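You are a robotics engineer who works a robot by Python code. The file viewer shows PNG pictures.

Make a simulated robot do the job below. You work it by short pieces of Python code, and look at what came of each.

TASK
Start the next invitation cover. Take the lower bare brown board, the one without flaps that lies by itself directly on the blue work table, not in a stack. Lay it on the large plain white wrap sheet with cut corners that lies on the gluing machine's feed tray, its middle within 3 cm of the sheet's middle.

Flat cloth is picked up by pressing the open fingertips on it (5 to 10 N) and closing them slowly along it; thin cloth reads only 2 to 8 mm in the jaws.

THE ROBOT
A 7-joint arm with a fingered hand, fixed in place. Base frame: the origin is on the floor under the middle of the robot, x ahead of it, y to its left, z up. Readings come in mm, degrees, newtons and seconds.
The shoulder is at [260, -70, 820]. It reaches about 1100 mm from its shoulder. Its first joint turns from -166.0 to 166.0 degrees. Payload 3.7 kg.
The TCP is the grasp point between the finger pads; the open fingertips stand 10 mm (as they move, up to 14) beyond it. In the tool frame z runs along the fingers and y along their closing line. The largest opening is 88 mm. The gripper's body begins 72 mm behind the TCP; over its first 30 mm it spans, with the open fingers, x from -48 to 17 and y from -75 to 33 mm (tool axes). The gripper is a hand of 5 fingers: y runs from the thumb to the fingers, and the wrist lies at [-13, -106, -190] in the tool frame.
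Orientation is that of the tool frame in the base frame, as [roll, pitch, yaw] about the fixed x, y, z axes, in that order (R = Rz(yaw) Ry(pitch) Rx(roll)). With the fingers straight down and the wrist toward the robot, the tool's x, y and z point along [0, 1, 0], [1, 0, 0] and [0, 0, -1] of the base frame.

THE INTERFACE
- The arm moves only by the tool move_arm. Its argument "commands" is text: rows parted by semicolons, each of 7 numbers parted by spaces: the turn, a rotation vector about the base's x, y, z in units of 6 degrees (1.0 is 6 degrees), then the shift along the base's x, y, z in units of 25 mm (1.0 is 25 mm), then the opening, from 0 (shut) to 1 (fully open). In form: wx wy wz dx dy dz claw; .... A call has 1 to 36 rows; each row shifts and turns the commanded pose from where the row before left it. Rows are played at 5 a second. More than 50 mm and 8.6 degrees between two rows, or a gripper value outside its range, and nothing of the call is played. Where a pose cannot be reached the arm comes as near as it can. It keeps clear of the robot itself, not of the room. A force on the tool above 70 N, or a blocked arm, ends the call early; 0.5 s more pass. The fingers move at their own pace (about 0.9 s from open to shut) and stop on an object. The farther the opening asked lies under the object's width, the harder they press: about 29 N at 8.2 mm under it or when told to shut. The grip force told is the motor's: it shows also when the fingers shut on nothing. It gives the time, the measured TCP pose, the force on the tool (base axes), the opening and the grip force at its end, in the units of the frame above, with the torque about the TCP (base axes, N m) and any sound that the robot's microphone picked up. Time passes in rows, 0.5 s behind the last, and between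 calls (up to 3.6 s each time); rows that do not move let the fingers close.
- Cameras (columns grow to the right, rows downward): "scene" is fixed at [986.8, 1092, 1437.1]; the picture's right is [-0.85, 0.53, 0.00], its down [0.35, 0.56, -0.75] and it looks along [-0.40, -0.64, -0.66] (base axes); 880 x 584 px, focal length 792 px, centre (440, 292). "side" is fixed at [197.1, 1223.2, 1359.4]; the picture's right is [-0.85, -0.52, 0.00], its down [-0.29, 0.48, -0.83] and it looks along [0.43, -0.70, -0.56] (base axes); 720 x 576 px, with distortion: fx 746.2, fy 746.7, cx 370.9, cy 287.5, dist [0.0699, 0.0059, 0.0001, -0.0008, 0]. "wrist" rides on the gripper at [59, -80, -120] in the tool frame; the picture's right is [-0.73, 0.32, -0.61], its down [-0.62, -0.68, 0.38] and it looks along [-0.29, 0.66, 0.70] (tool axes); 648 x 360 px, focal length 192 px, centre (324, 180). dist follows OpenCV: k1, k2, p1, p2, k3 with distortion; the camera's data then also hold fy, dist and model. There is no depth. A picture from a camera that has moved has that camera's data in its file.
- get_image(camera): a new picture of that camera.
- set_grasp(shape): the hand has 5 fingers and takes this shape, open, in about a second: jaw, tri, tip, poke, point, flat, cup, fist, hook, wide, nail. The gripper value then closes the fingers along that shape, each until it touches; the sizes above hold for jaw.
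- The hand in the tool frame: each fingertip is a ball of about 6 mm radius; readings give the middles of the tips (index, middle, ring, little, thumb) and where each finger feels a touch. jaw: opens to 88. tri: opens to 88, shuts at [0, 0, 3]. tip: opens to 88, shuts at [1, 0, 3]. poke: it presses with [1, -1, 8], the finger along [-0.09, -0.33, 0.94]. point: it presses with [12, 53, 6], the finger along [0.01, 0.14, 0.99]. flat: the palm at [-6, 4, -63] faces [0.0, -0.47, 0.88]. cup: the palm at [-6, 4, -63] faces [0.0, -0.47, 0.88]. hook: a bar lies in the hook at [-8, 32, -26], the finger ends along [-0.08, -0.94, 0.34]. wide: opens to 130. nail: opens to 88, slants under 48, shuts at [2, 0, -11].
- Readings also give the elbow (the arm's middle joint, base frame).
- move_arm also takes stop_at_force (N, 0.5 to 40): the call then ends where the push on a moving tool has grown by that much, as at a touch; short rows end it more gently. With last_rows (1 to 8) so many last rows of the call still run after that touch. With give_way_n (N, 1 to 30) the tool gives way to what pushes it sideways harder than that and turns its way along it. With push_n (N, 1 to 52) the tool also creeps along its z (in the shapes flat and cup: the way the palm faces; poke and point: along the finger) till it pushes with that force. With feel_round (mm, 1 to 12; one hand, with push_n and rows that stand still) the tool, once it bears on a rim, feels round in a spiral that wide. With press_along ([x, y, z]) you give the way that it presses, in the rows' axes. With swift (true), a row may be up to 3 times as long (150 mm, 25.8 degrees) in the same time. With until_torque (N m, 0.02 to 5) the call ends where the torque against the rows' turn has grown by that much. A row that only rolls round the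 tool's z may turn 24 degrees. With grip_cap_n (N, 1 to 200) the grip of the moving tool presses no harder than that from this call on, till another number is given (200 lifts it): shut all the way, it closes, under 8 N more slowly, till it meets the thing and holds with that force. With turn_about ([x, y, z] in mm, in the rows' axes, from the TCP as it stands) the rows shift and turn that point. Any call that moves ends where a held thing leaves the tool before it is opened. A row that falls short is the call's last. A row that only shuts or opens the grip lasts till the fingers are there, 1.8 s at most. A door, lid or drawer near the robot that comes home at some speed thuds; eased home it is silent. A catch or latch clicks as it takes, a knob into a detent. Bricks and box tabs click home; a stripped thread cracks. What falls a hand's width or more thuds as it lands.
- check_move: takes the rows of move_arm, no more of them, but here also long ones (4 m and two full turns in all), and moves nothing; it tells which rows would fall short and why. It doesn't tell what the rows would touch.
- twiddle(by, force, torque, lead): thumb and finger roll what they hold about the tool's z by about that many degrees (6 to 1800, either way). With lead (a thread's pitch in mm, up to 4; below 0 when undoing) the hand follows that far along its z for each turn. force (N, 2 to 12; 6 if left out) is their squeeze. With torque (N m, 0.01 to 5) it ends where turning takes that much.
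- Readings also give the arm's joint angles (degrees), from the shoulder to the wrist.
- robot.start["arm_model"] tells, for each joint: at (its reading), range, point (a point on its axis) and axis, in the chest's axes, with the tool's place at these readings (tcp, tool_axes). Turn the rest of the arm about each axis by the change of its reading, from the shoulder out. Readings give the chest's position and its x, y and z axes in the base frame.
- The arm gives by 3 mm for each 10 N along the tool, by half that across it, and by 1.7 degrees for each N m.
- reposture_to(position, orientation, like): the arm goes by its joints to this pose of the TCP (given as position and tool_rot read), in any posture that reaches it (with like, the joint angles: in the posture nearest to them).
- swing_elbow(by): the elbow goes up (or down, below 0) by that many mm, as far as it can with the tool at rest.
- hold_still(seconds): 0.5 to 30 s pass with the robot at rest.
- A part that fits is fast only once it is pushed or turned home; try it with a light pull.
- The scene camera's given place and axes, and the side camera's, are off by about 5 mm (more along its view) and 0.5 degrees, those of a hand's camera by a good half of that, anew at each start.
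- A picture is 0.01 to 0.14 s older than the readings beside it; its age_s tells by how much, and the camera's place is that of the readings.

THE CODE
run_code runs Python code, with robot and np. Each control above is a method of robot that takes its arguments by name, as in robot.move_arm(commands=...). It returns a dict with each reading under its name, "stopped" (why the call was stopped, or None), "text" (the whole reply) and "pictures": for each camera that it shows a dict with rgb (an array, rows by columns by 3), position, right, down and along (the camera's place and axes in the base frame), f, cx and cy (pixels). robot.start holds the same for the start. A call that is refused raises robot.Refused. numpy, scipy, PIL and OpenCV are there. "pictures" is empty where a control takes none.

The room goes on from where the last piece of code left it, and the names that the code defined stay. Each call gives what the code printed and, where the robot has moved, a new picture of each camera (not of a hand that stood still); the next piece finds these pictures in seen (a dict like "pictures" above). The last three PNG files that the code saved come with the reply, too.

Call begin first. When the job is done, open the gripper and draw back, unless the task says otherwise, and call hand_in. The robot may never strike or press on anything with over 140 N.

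Request:
begin()

```text
The code runs in /workdir/runs/start0.
time: 0.0
position: [513.2, 171.3, 950.5]
tool_rot: [180.0, 0.0, 90.0]
contact_force: [-0.2, -0.3, -1.0]
ft_torque: [-0.06, 0.01, -0.01]
width: 87.4
grip_force: 0.1
shape: jaw
fingertips: [[4.9, 48.9, 2.3], [-9.5, 49.9, 2.1], [-23.2, 50.0, -0.2], [-35.8, 47.8, -16.5], [0.2, -49.4, 0.6]]
joint angles: [0.7, -29.7, 39.0, 134.5, -6.6, 39.8, 43.2]
elbow: [57.4, -39.5, 1241.4]
chest position: [260.8, -0.3, 819.7]
chest axes: [[1.0, 0.0004, -0.0006], [-0.0004, 1.0, 0.0], [0.0006, 0.0, 1.0]]
at 0 s; pictures: scene, wrist, side
```

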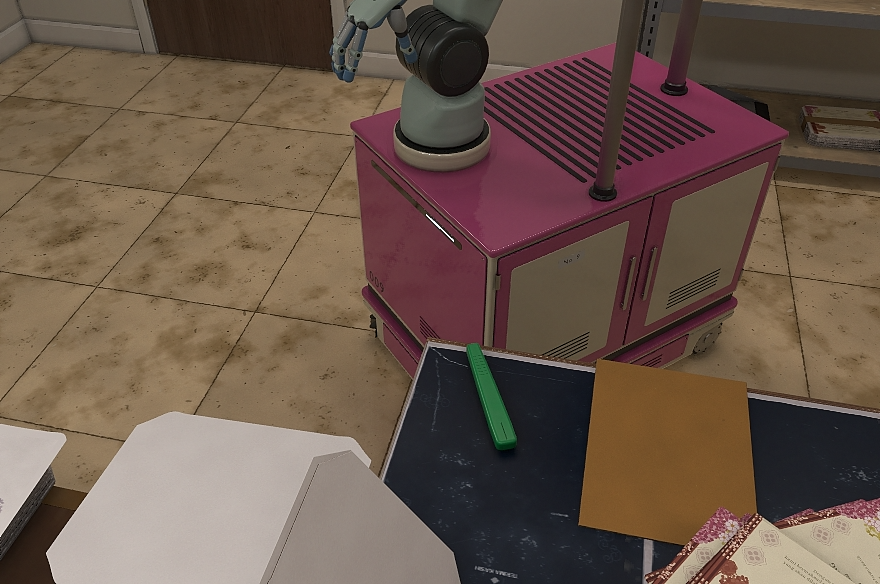

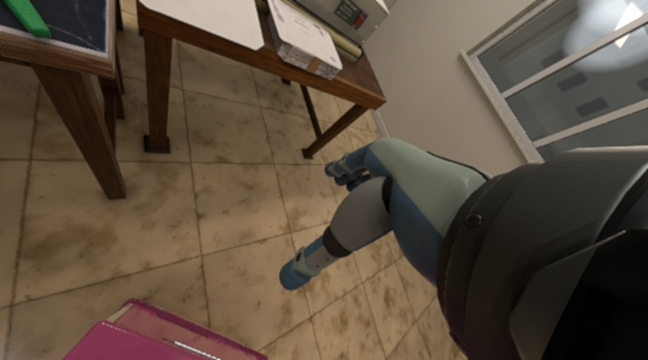

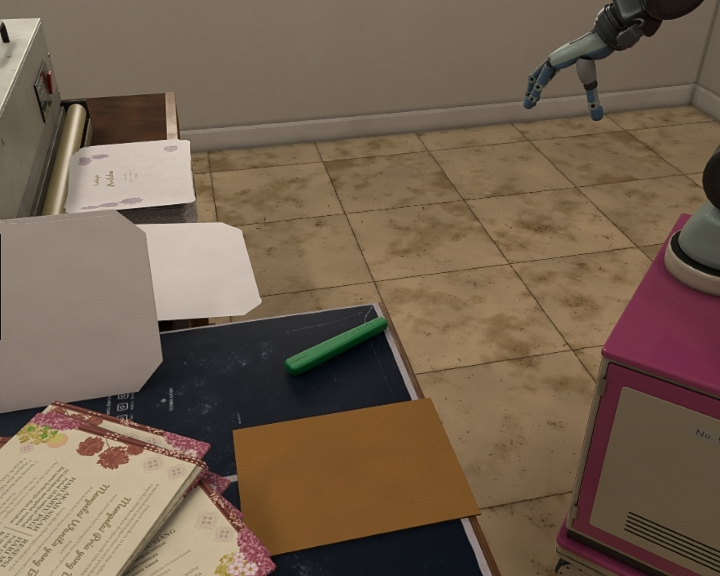

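```python
from PIL import Image
import cv2
st=robot.start
for k,v in st.items():
    if k!='pictures': print(k, v)
for n,p in st['pictures'].items():
    print(n,{k:v for k,v in p.items() if k!='rgb'})
    im=Image.fromarray(p['rgb']); im.resize((im.width*2,im.height*2),Image.LANCZOS).save(f'{n}_0.png')
```

```text
stopped None
text time: 0.0
position: [513.2, 171.3, 950.5]
tool_rot: [180.0, 0.0, 90.0]
contact_force: [-0.2, -0.3, -1.0]
ft_torque: [-0.06, 0.01, -0.01]
width: 87.4
grip_force: 0.1
shape: jaw
fingertips: [[4.9, 48.9, 2.3], [-9.5, 49.9, 2.1], [-23.2, 50.0, -0.2], [-35.8, 47.8, -16.5], [0.2, -49.4, 0.6]]
joint angles: [0.7, -29.7, 39.0, 134.5, -6.6, 39.8, 43.2]
elbow: [57.4, -39.5, 1241.4]
chest position: [260.8, -0.3, 819.7]
chest axes: [[1.0, 0.0004, -0.0006], [-0.0004, 1.0, 0.0], [0.0006, 0.0, 1.0]]
time 0.0
position [513.2, 171.3, 950.5]
tool_rot [180.0, 0.0, 90.0]
contact_force [-0.2, -0.3, -1.0]
ft_torque [-0.06, 0.01, -0.01]
width 87.4
grip_force 0.1
shape jaw
fingertips [[4.9, 48.9, 2.3], [-9.5, 49.9, 2.1], [-23.2, 50.0, -0.2], [-35.8, 47.8, -16.5], [0.2, -49.4, 0.6]]
joint angles [0.7, -29.7, 39.0, 134.5, -6.6, 39.8, 43.2]
elbow [57.4, -39.5, 1241.4]
chest position [260.8, -0.3, 819.7]
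chest axes [[1.0, 0.0004, -0.0006], [-0.0004, 1.0, 0.0], [0.0006, 0.0, 1.0]]
arm_model {'at': [0.74, -29.73, 38.99, 134.47, -6.59, 39.76, 43.21], 'range': [[-164.0, 164.0], [-84.0, 118.0], [-147.0, 147.0], [2.0, 147.0], [-164.0, 164.0], [-115.0, 115.0], [-172.0, 172.0]], 'point': [[-0.4, -70.0, -159.5], [-0.5, -70.0, 0.5], [-69.9, -69.1, 122.0], [-203.4, -41.0, 421.5], [-87.7, 35.3, 414.7], [147.1, 158.6, 321.1], [189.3, 158.6, 265.2]], 'axis': [[0.0006, 0.0, -1.0], [0.0129, 0.9999, 0.0], [-0.4963, 0.0064, 0.8681], [-0.5361, 0.7842, -0.3123], [0.835, 0.4383, -0.3328], [-0.5468, 0.7287, -0.4123], [0.6023, 0.0003, -0.7983]], 'slides': [False, False, False, False, False, False, False], 'tcp': [253.2, 171.2, 131.4], 'tool_axes': [[-0.0004, 1.0, 0.0], [1.0, 0.0004, 0.0006], [0.0006, 0.0, -1.0]]}
scene {'position': array([ 986.8, 1092. , 1437.1]), 'right': array([-0.8478,  0.5303,  0.    ]), 'down': array([ 0.3481,  0.5566, -0.7544]), 'along': array([-0.4   , -0.6396, -0.6565]), 'f': 791.8, 'cx': 440.0, 'cy': 292.0, 'age_s': 0.021}
wrist {'position': array([ 434.3,  231. , 1071.1]), 'right': array([ 0.325 , -0.7255,  0.6066]), 'down': array([-0.6801, -0.6251, -0.3832]), 'along': array([ 0.6572, -0.2881, -0.6965]), 'f': 191.5, 'cx': 324.0, 'cy': 180.0, 'age_s': 0.034}
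side {'position': array([ 197.1, 1223.2, 1359.4]), 'right': array([-0.8526, -0.5226,  0.    ]), 'down': array([-0.2948,  0.4808, -0.8258]), 'along': array([ 0.4316, -0.704 , -0.564 ]), 'f': 746.2, 'cx': 370.9, 'cy': 287.5, 'fy': 746.7, 'dist': array([ 0.0699,  0.0059,  0.0001, -0.0008,  0.    ]), 'model': 'radial', 'age_s': 0.044}
at 0 s; pictures: scene_0.png, wrist_0.png, side_0.png
```

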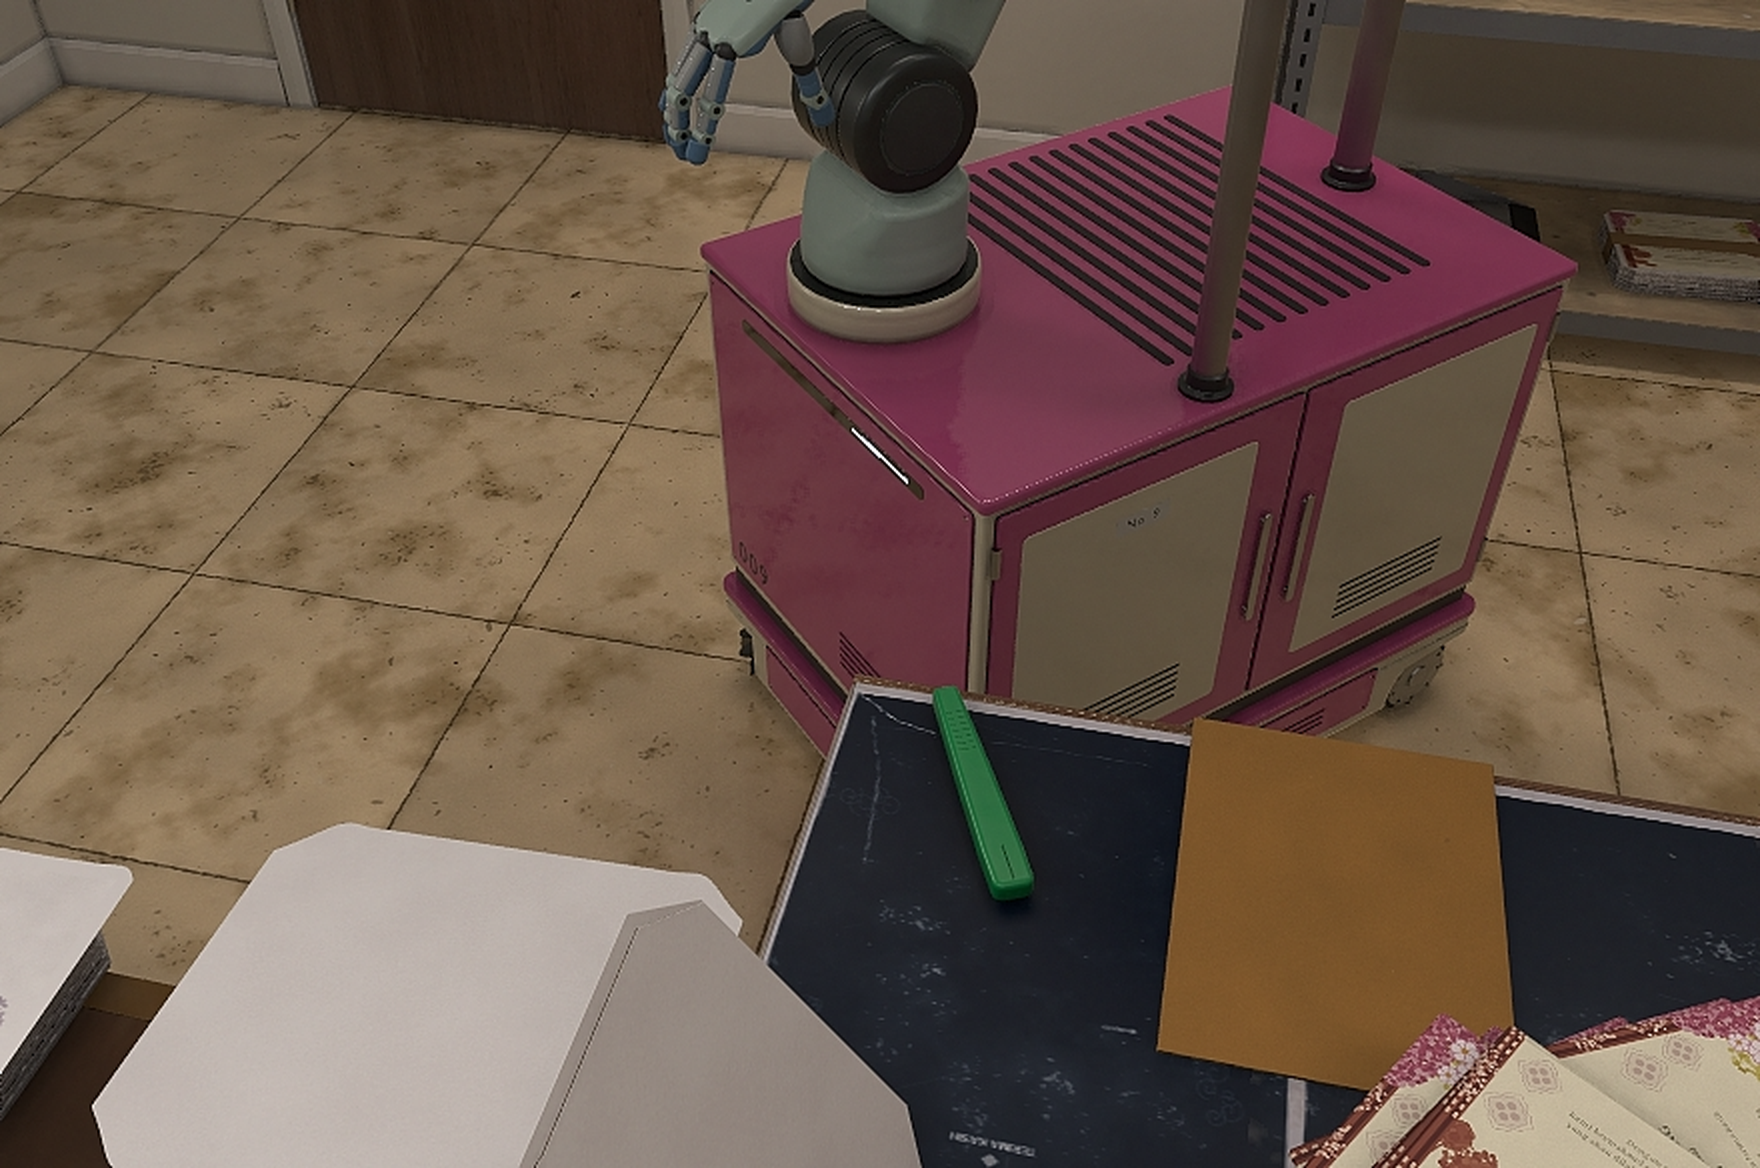

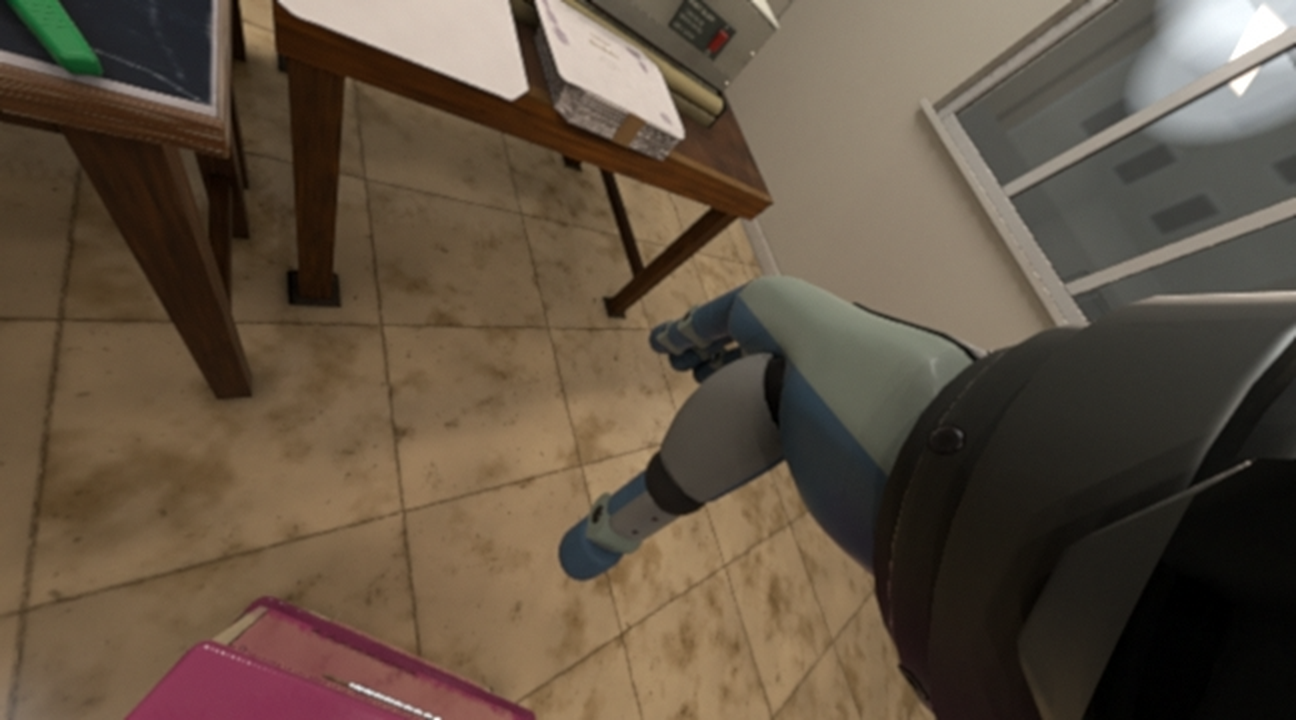

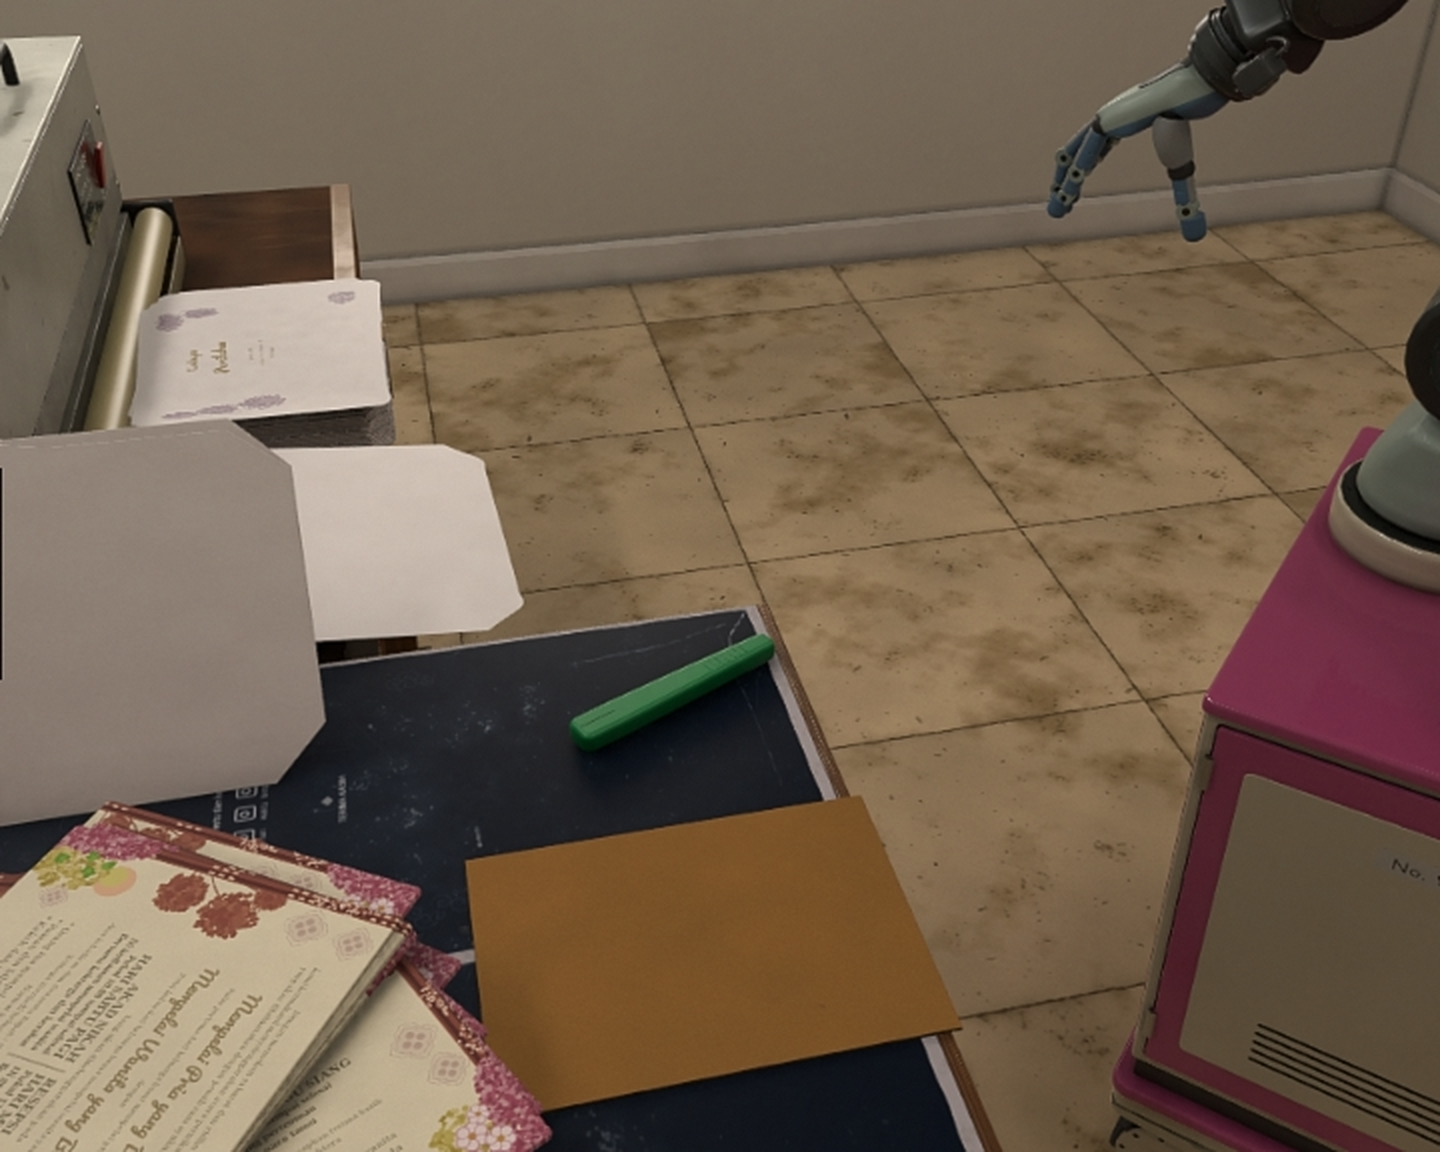

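```python
from scipy.spatial.transform import Rotation as Rot
def ray(p,u,v):
    fx=p['f']; fy=p.get('fy',fx)
    if 'dist' in p:
        K=np.array([[fx,0,p['cx']],[0,fy,p['cy']],[0,0,1]])
        x,y=cv2.undistortPoints(np.array([[[u,v]]],float),K,np.array(p['dist']))[0,0]
    else:
        x,y=(u-p['cx'])/fx,(v-p['cy'])/fy
    d=np.array(p['along'])+x*np.array(p['right'])+y*np.array(p['down'])
    return np.array(p['position'],float),d/np.linalg.norm(d)
def tri(obs):
    A=np.zeros((3,3));b=np.zeros(3);rs=[]
    for p,u,v in obs:
        o,d=ray(p,u,v);M=np.eye(3)-np.outer(d,d);A+=M;b+=M@o;rs.append((o,M))
    X=np.linalg.solve(A,b)
    return X,[round(float(np.linalg.norm(M@(X-o))),1) for o,M in rs]
def onz(p,u,v,z):
    o,d=ray(p,u,v);return o+d*(z-o[2])/d[2]
def proj(p,X):
    X=np.atleast_2d(np.array(X,float))-np.array(p['position'])
    x=X@p['right'];y=X@p['down'];z=X@p['along']
    x=x/z;y=y/z
    if 'dist' in p:
        k1,k2,p1,p2,k3=p['dist'];r2=x*x+y*y;s=1+k1*r2+k2*r2**2+k3*r2**3
        x,y=x*s+2*p1*x*y+p2*(r2+2*x*x),y*s+p1*(r2+2*y*y)+2*p2*x*y
    return np.stack([p['cx']+p['f']*x,p['cy']+p.get('fy',p['f'])*y],1)
S0=st['pictures']['scene'];D0=st['pictures']['side'];W0=st['pictures']['wrist']
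np.set_printoptions(precision=1,suppress=True)
pts={'A':((1196,718),(862,796)),'B':((1493,765),(961,1028)),'C':((1158,1050),(466,861)),'tabcorner':((856,678),(765,604)),
's1':((345,823),(484,459)),'s2':((272,851),(445,445)),'s3':((705,875),(523,603)),'s4':((742,920),(490,629)),
'g1':((701,900),(292,466)),'g2':((627,915),(232,421)),'g3':((908,1105),(326,720)),'stack':((130,872),(390,402)),'greenend':((945,688),(770,642)),'greenend2':((1012,885),(580,730))}
for k,(a,b) in pts.items():
    print(k,*tri([(S0,a[0]/2,a[1]/2),(D0,b[0]/2,b[1]/2)]))
```

```text
A [477.3 632.1 757.7] [0.7, 0.7]
B [358.5 753.7 759.2] [0.1, 0.1]
C [640.8 794.3 757.6] [1.6, 1.6]
tabcorner [628.3 490.2 752.6] [1.4, 1.4]
s1 [931.5 430.3 747.3] [2.7, 2.7]
s2 [972.4 430.2 748.4] [2.4, 2.4]
s3 [776.5 574.3 749.2] [1.7, 1.7]
s4 [774.2 613.  751.5] [2.0, 2.0]
g1 [831.8 702.8 906.6] [1.9, 1.9]
g2 [866.7 710.8 930.2] [2.2, 2.2]
g3 [768.8 766.4 783. ] [2.1, 2.1]
stack [1041.5  417.6  763. ] [2.8, 2.8]
greenend [594.8 538.8 765.2] [0.0, 0.0]
greenend2 [647.  679.8 766.6] [1.5, 1.5]
at 0 s; pictures: none, as the robot has not moved
```

```python
from PIL import ImageDraw
def topdown(p,z,x0=250,x1=1300,y0=250,y1=1150,s=1.0):
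    xs=np.arange(x0,x1,1/s);ys=np.arange(y1,y0,-1/s)
    X,Y=np.meshgrid(xs,ys)
    P=np.stack([X.ravel(),Y.ravel(),np.full(X.size,z)],1)
    uv=proj(p,P).astype(np.float32)
    dep=(P-p['position'])@p['along']
    uv[dep<=1]=-100
    im=cv2.remap(p['rgb'],uv[:,0].reshape(X.shape),uv[:,1].reshape(X.shape),cv2.INTER_CUBIC)
    im=Image.fromarray(im);d=ImageDraw.Draw(im)
    for x in range((int(x0)//100+1)*100,int(x1),100):
        d.line([((x-x0)*s,0),((x-x0)*s,im.height)],fill=(0,255,255),width=1);d.text(((x-x0)*s+2,2),str(x),fill=(255,255,0))
    for y in range((int(y0)//100+1)*100,int(y1),100):
        d.line([(0,(y1-y)*s),(im.width,(y1-y)*s)],fill=(0,255,255),width=1);d.text((2,(y1-y)*s+2),str(y),fill=(255,255,0))
    return im
topdown(S0,755).save('a.png');topdown(D0,755).save('b.png')
last=dict(st)
def Rof(r): return Rot.from_euler('xyz',r['tool_rot'],degrees=True)
def rows_to(p0,R0,p1,R1,g,step=30,astep=6,n=None):
    dp=np.array(p1,float)-np.array(p0,float);dr=(R1*R0.inv()).as_rotvec(degrees=True)
    if n is None: n=max(1,int(np.ceil(np.linalg.norm(dp)/step)),int(np.ceil(np.linalg.norm(dr)/astep)))
    r=list(dr/n/6)+list(dp/n/25)
    return [' '.join(f'{v:.5f}' for v in r)+f' {g:.4f}']*n
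def show(r):
    print({k:r.get(k) for k in ['time','position','tool_rot','contact_force','ft_torque','width','grip_force','stopped','joint angles','elbow']})
print(robot.check_move(commands=';'.join(rows_to(last['position'],Rof(last),[560,520,1080],Rot.from_euler('xyz',[180,0,135],degrees=True),1)))['text'])
```

```text
every row is in reach
fingertips at the last pose, as now bent (base frame): [[592.0, 558.0, 1079.0], [602.0, 549.0, 1078.0], [612.0, 539.0, 1081.0], [620.0, 528.0, 1097.0], [525.0, 484.0, 1080.0]]
at 0 s; pictures: scene, wrist, side, a.png, b.png
```

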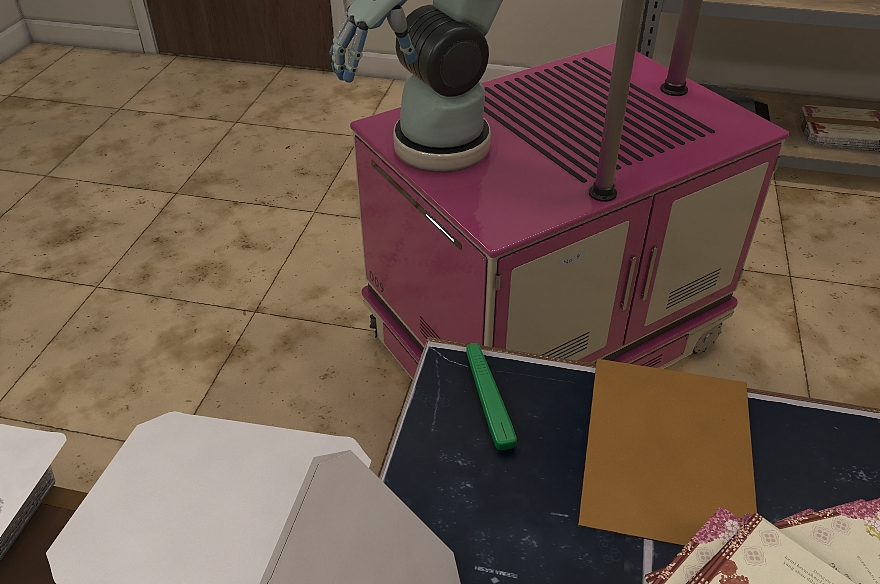

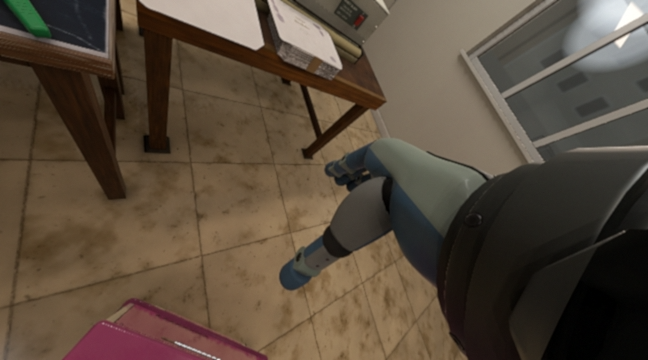

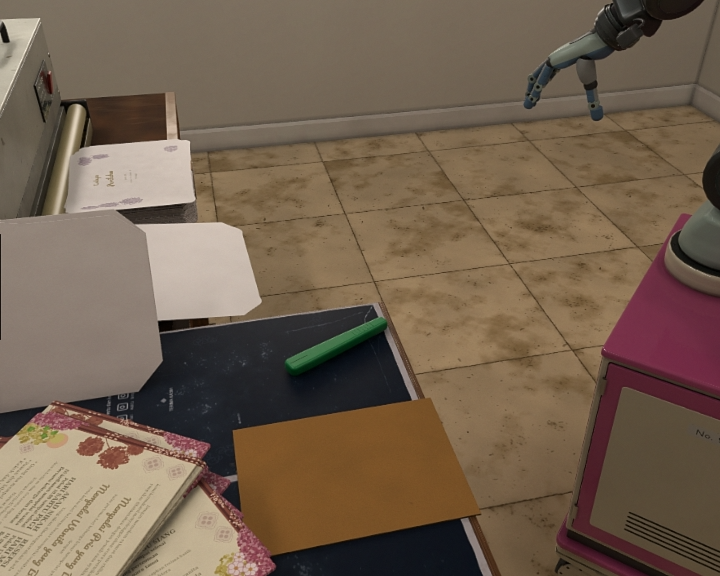

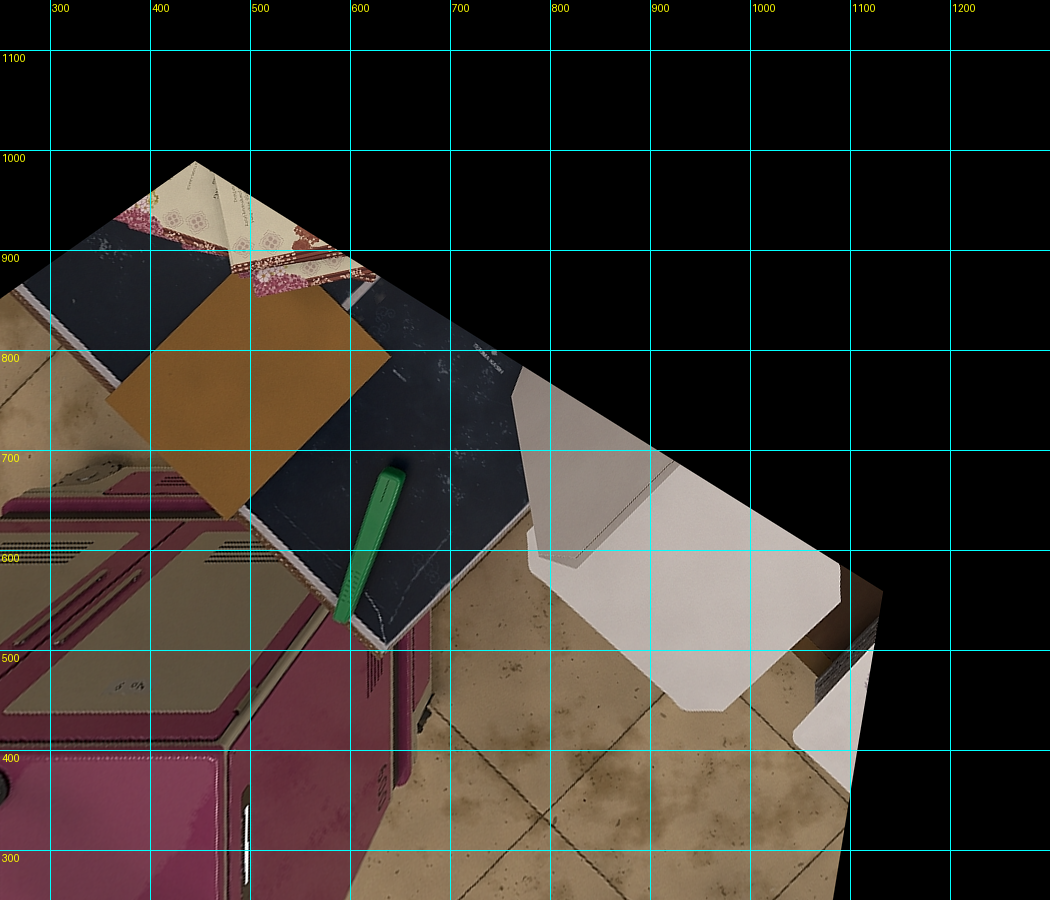

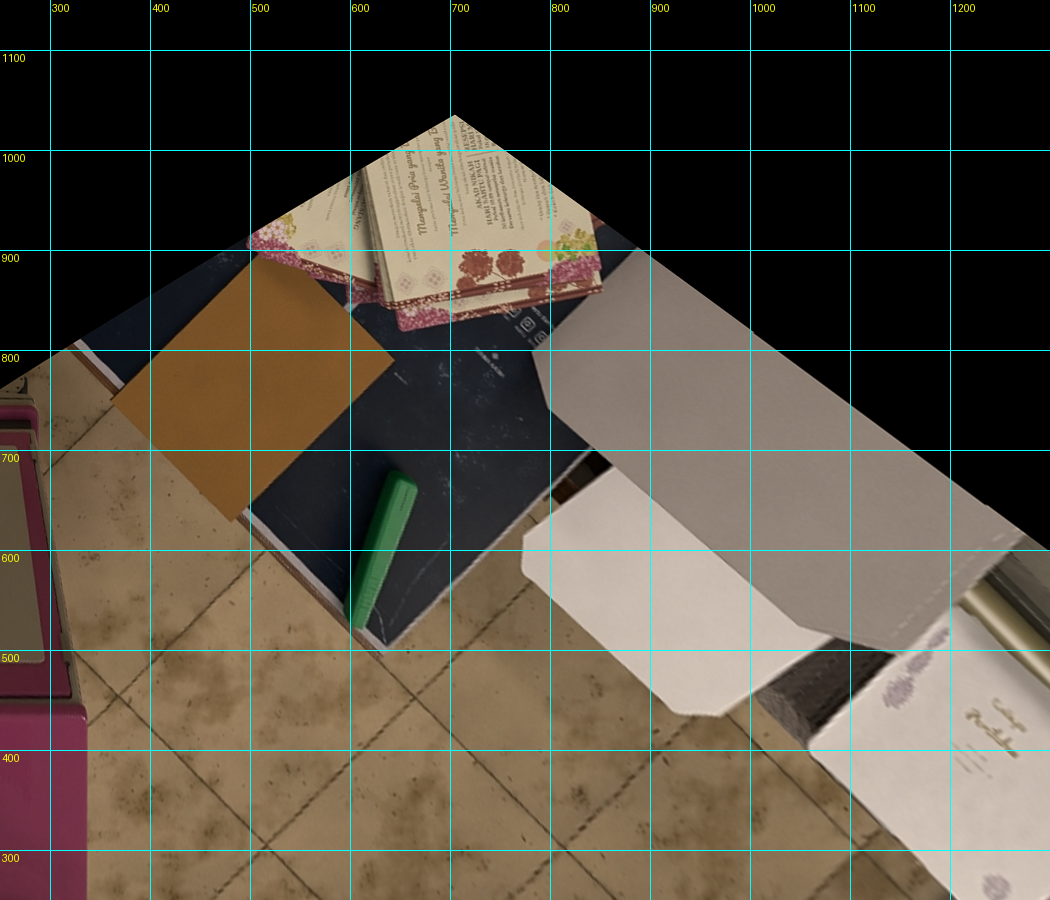

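```python
def E(r,p,y): return Rot.from_euler('xyz',[r,p,y],degrees=True)
def go(p,R=None,g=None,step=30,astep=6,n=None,hold=0,**kw):
    global last,G
    if R is None: R=Rof(last)
    if g is not None: G=g
    rows=rows_to(last['position'],Rof(last),p,R,G,step,astep,n)+[f'0 0 0 0 0 0 {G:.4f}']*hold
    assert len(rows)<=36,len(rows)
    r=robot.move_arm(commands=';'.join(rows),**kw);last=r;show(r);return r
G=1
def big(p,name,s=2):
    im=Image.fromarray(p['rgb']); im.resize((int(im.width*s),int(im.height*s)),Image.LANCZOS).save(name)
r=go([540,500,1080],E(180,0,150),hold=2)
W1=robot.get_image(camera='wrist')['pictures']['wrist'];big(W1,'a.png',2.5)
```

```text
{'time': 3.6, 'position': [540.8, 499.3, 1080.9], 'tool_rot': [179.8, 0.0, 149.8], 'contact_force': [-0.7, -0.5, 0.4], 'ft_torque': [-0.02, 0.02, 0.0], 'width': 87.4, 'grip_force': 0.0, 'stopped': None, 'joint angles': [-17.2, 13.5, 56.6, 87.8, -22.8, 49.0, 19.1], 'elbow': [376.4, 2.3, 1265.8]}
at 4 s; pictures: scene, wrist, side, a.png
```

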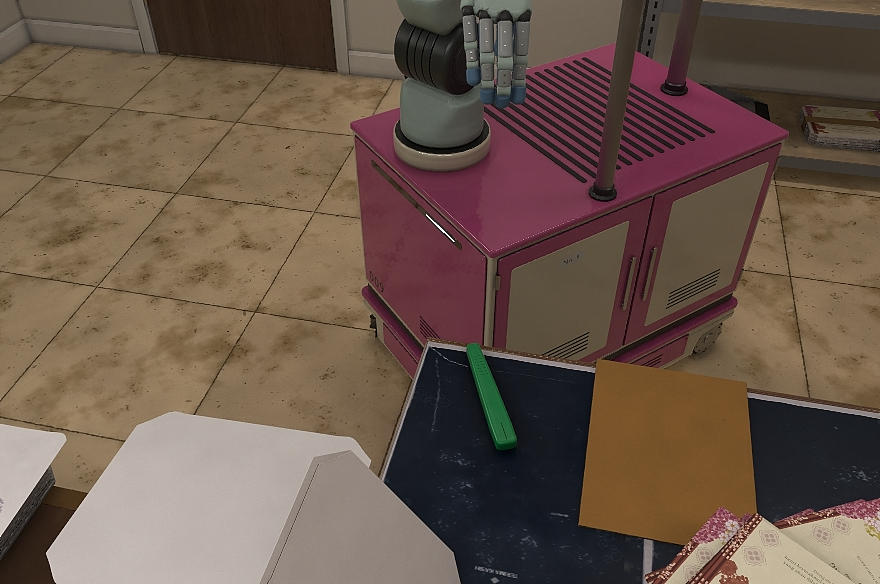

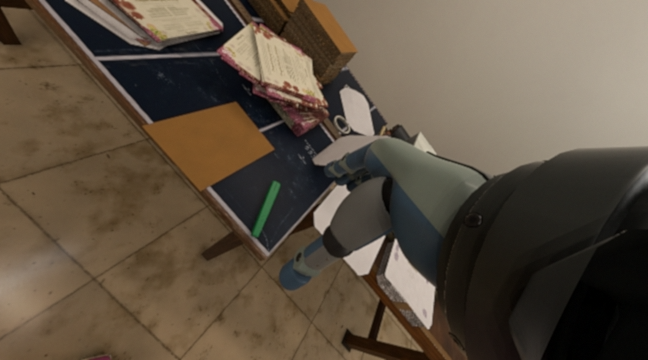

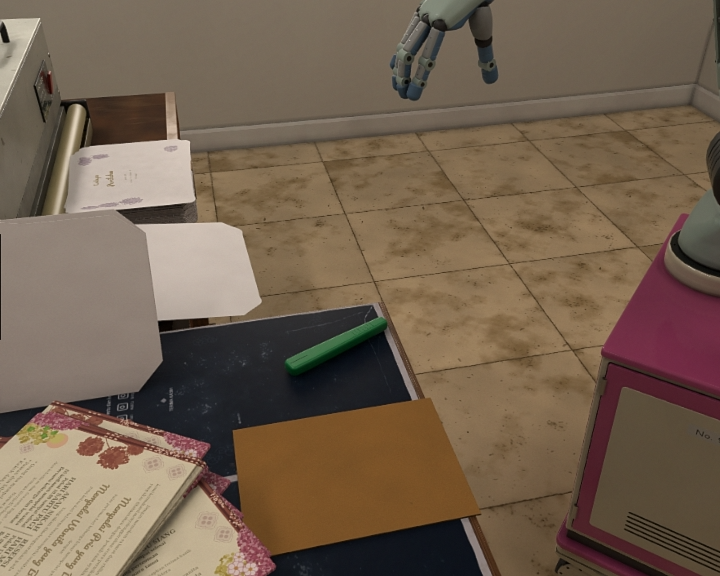

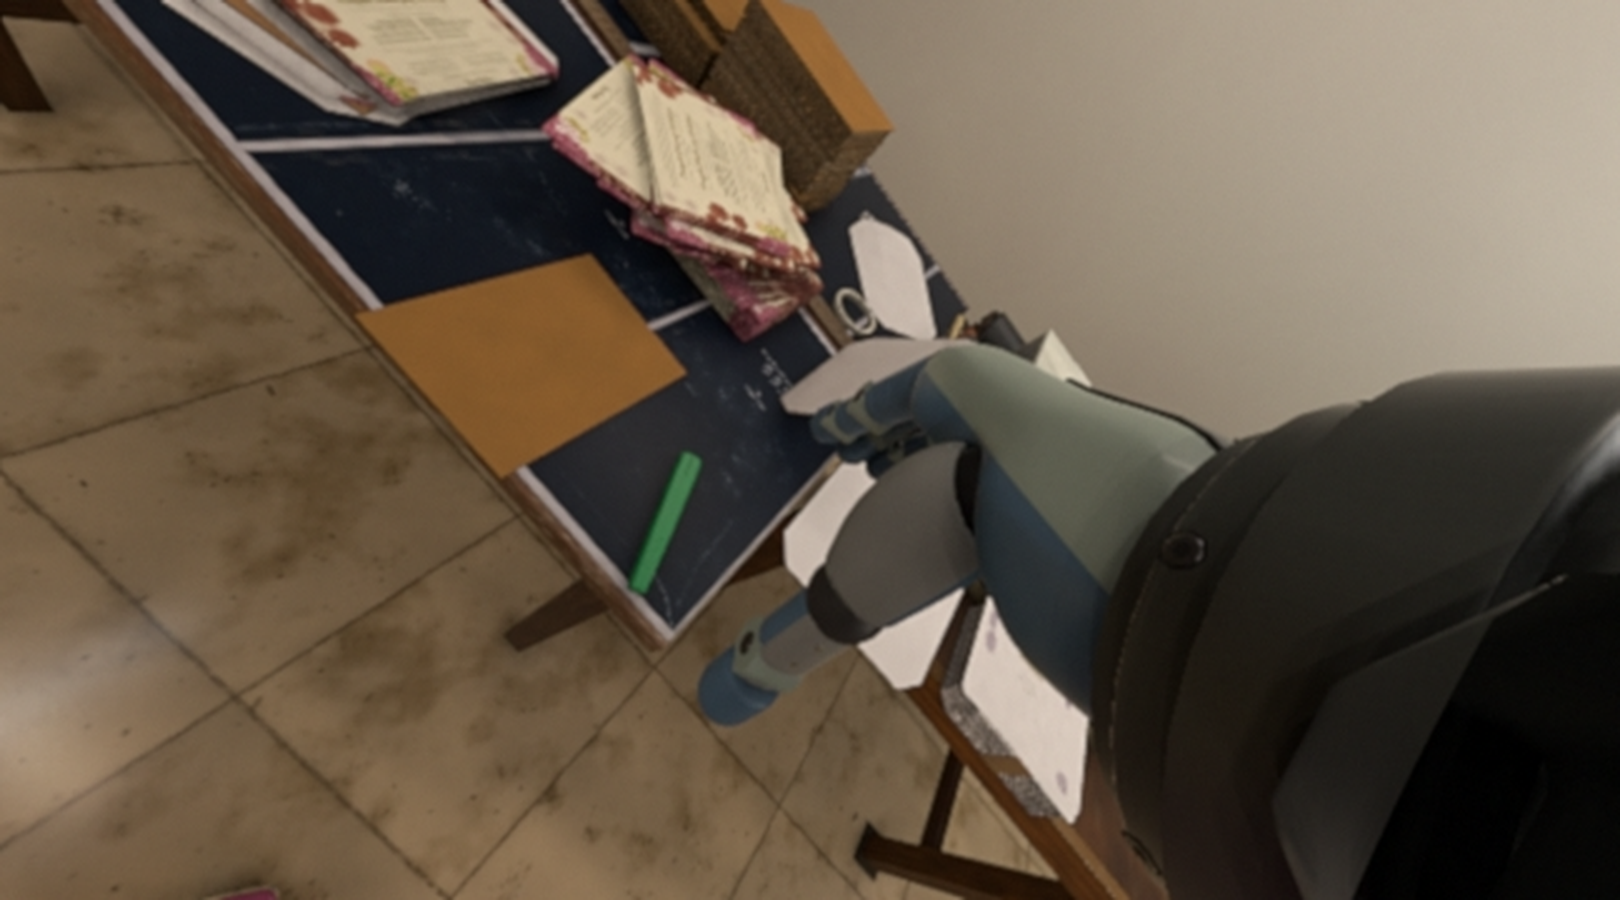

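```python
r=go([830,400,1040],E(180,0,95),hold=2)
W2=robot.get_image(camera='wrist')['pictures']['wrist'];big(W2,'a.png',2.5)
topdown(W2,749,x0=600,x1=1350,y0=300,y1=1000,s=1.4).save('b.png')
```

```text
{'time': 6.4, 'position': [830.7, 399.6, 1038.0], 'tool_rot': [-179.5, 0.2, 95.0], 'contact_force': [-0.1, 0.6, 0.2], 'ft_torque': [0.03, 0.01, -0.01], 'width': 87.4, 'grip_force': 0.1, 'stopped': None, 'joint angles': [-24.2, 26.8, 31.1, 70.8, -43.5, 63.2, 56.7], 'elbow': [471.2, 46.3, 1217.0]}
at 6 s; pictures: scene, wrist, side, a.png, b.png
```

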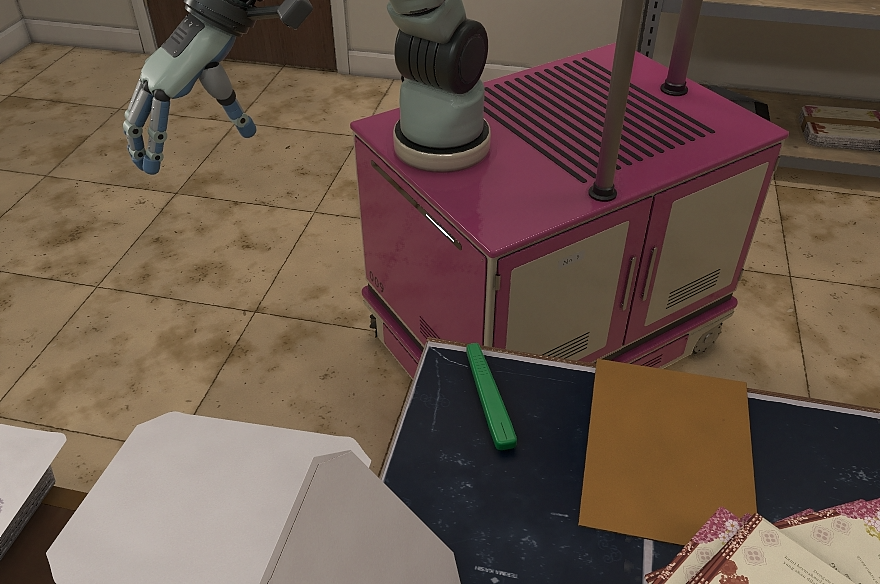

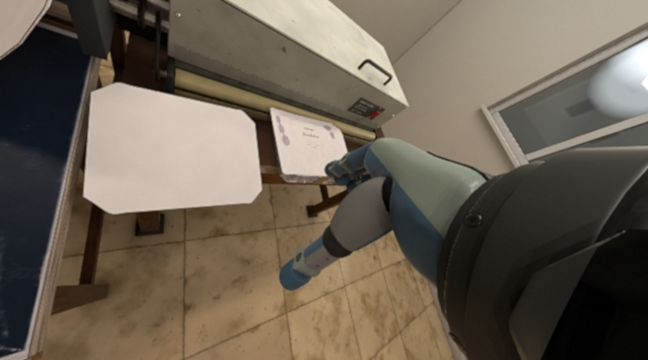

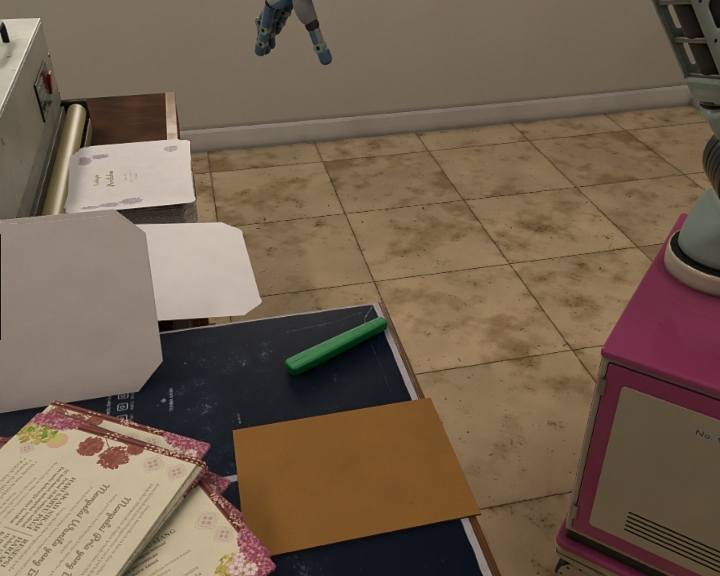

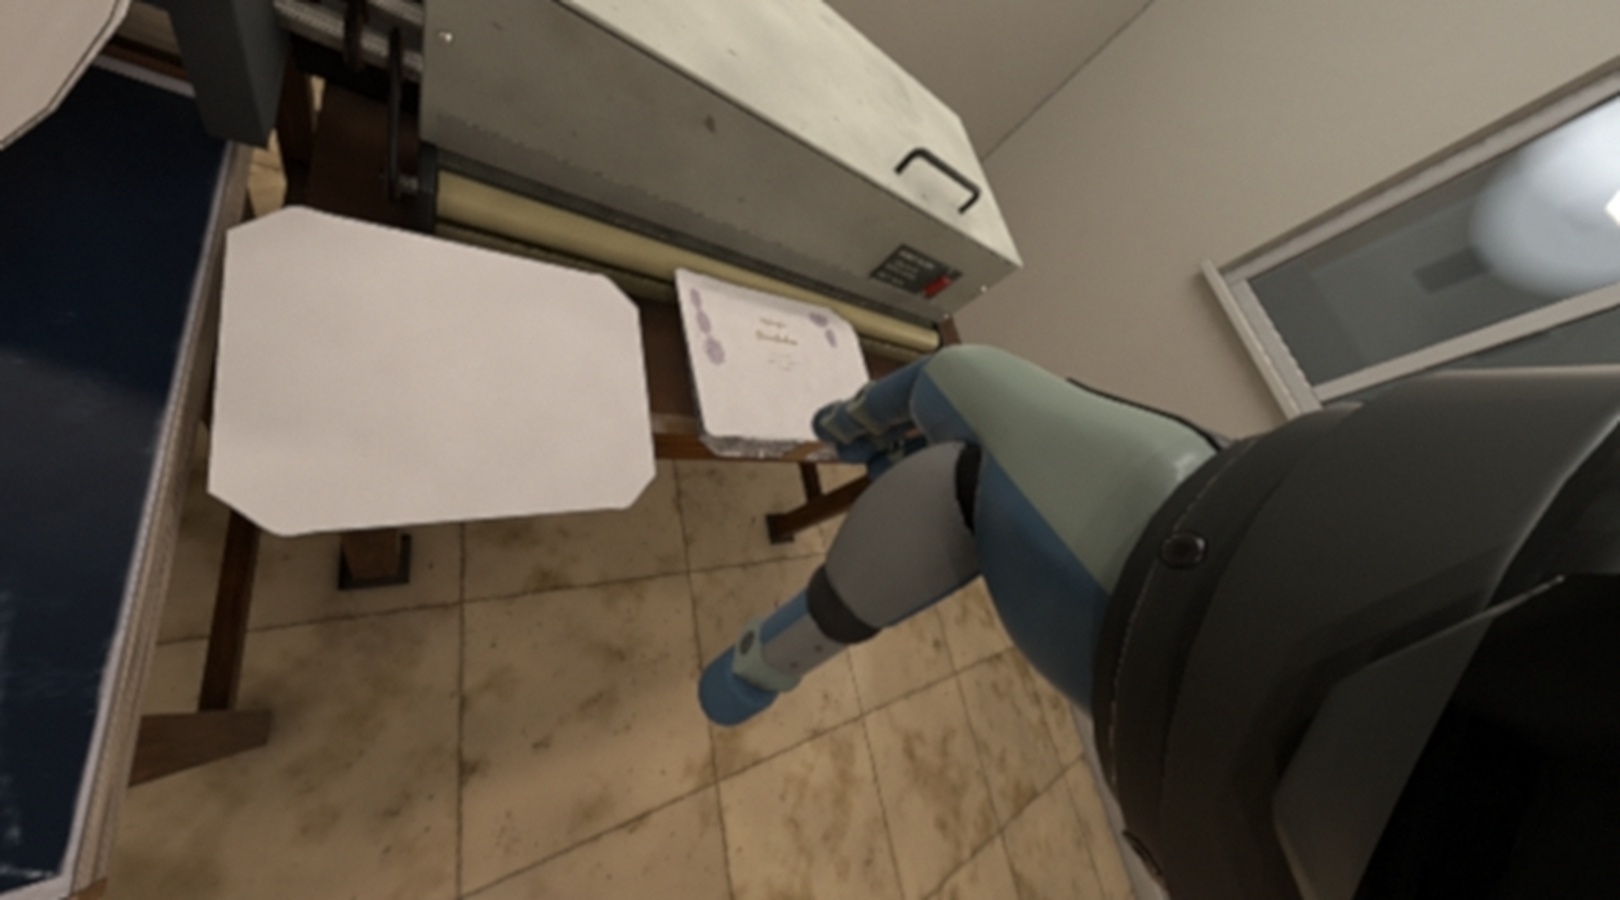

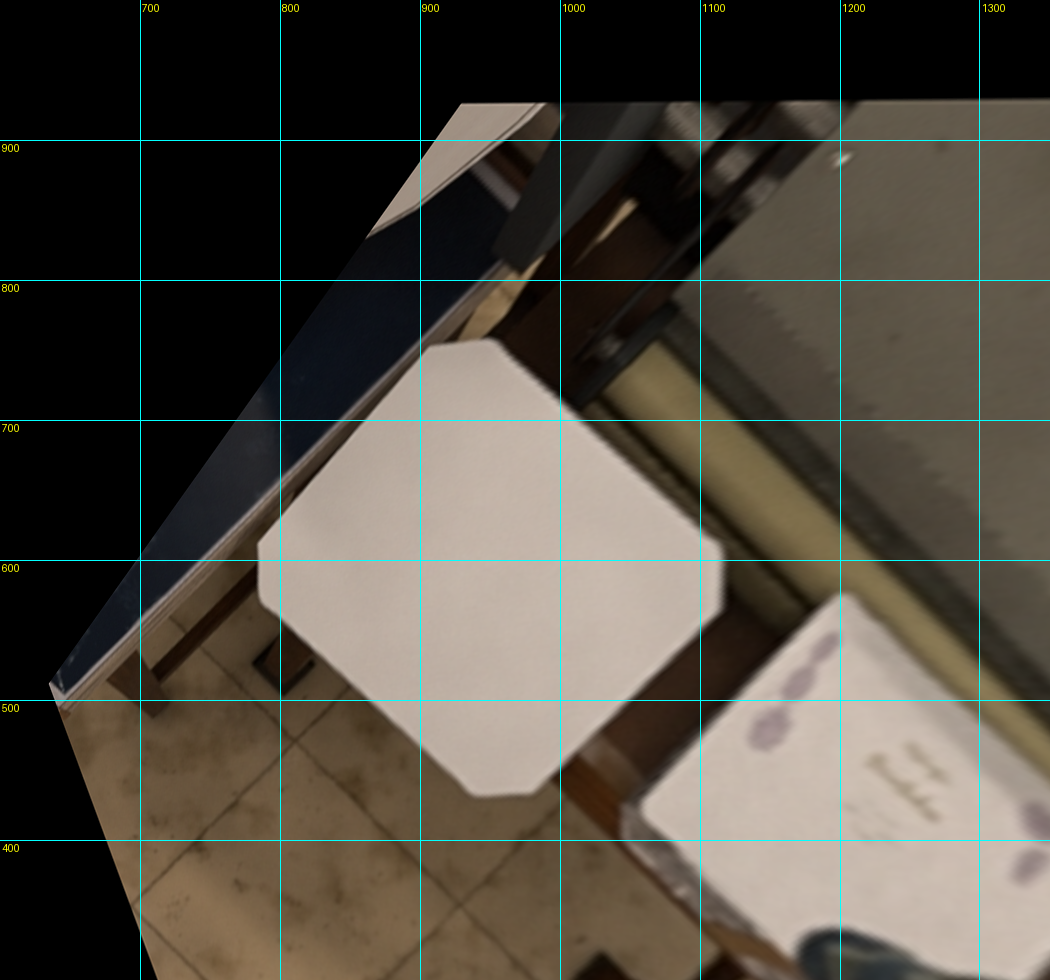

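```python
def w(u,v,s=2.5): return ((u+0.5)/s-0.5+0.5,(v+0.5)/s-0.5+0.5)
ob={'s1':[(S0,345/2,823/2),(D0,484/2,459/2),(W2,628/2.5,507/2.5)],
's2':[(S0,272/2,851/2),(D0,445/2,445/2),(W2,655/2.5,474/2.5)],
's3':[(S0,705/2,875/2),(D0,523/2,603/2),(W2,279/2.5,535/2.5)],
's4':[(S0,742/2,920/2),(D0,490/2,629/2),(W2,209/2.5,490/2.5)],
's5':[(S0,93/2,1105/2),(W2,638/2.5,308/2.5)],
'A':[(S0,1196/2,718/2),(D0,862/2,796/2),(W1,501/2.5,478/2.5)],
'B':[(S0,1493/2,765/2),(D0,961/2,1028/2),(W1,356/2.5,315/2.5)],
'C':[(S0,1158/2,1050/2),(D0,466/2,861/2),(W1,686/2.5,373/2.5)]}
for k,o in ob.items(): print(k,*tri(o))
print('D',onz(W1,590/2.5,253/2.5,757))
r=go([880,450,950],E(180,0,90),hold=3)
W3=robot.get_image(camera='wrist')['pictures']['wrist'];big(W3,'a.png',2.5)
topdown(W3,749,x0=600,x1=1350,y0=300,y1=1000,s=1.4).save('b.png')
```

```text
s1 [933.6 430.7 748.6] [3.7, 3.5, 4.4]
s2 [973.8 432.3 751.2] [2.9, 4.0, 4.4]
s3 [780.1 571.9 747.2] [4.6, 2.3, 5.4]
s4 [778.2 611.6 750.3] [4.6, 3.3, 6.1]
s5 [1090.   558.6  771.6] [4.1, 4.1]
A [479.2 631.4 757.4] [2.2, 1.8, 3.4]
B [360.3 752.3 757.2] [3.0, 1.3, 3.9]
C [642.  793.2 756.7] [2.5, 1.4, 2.0]
D [524.4 914.5 757. ]
{'time': 7.9, 'position': [880.0, 451.6, 951.2], 'tool_rot': [179.9, -0.2, 90.3], 'contact_force': [0.7, 0.4, 0.2], 'ft_torque': [-0.03, -0.02, 0.0], 'width': 87.8, 'grip_force': 0.2, 'stopped': None, 'joint angles': [-30.2, 37.9, 27.3, 64.4, -50.1, 62.1, 65.5], 'elbow': [522.0, 102.4, 1166.5]}
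at 8 s; pictures: scene, wrist, side, a.png, b.png
```

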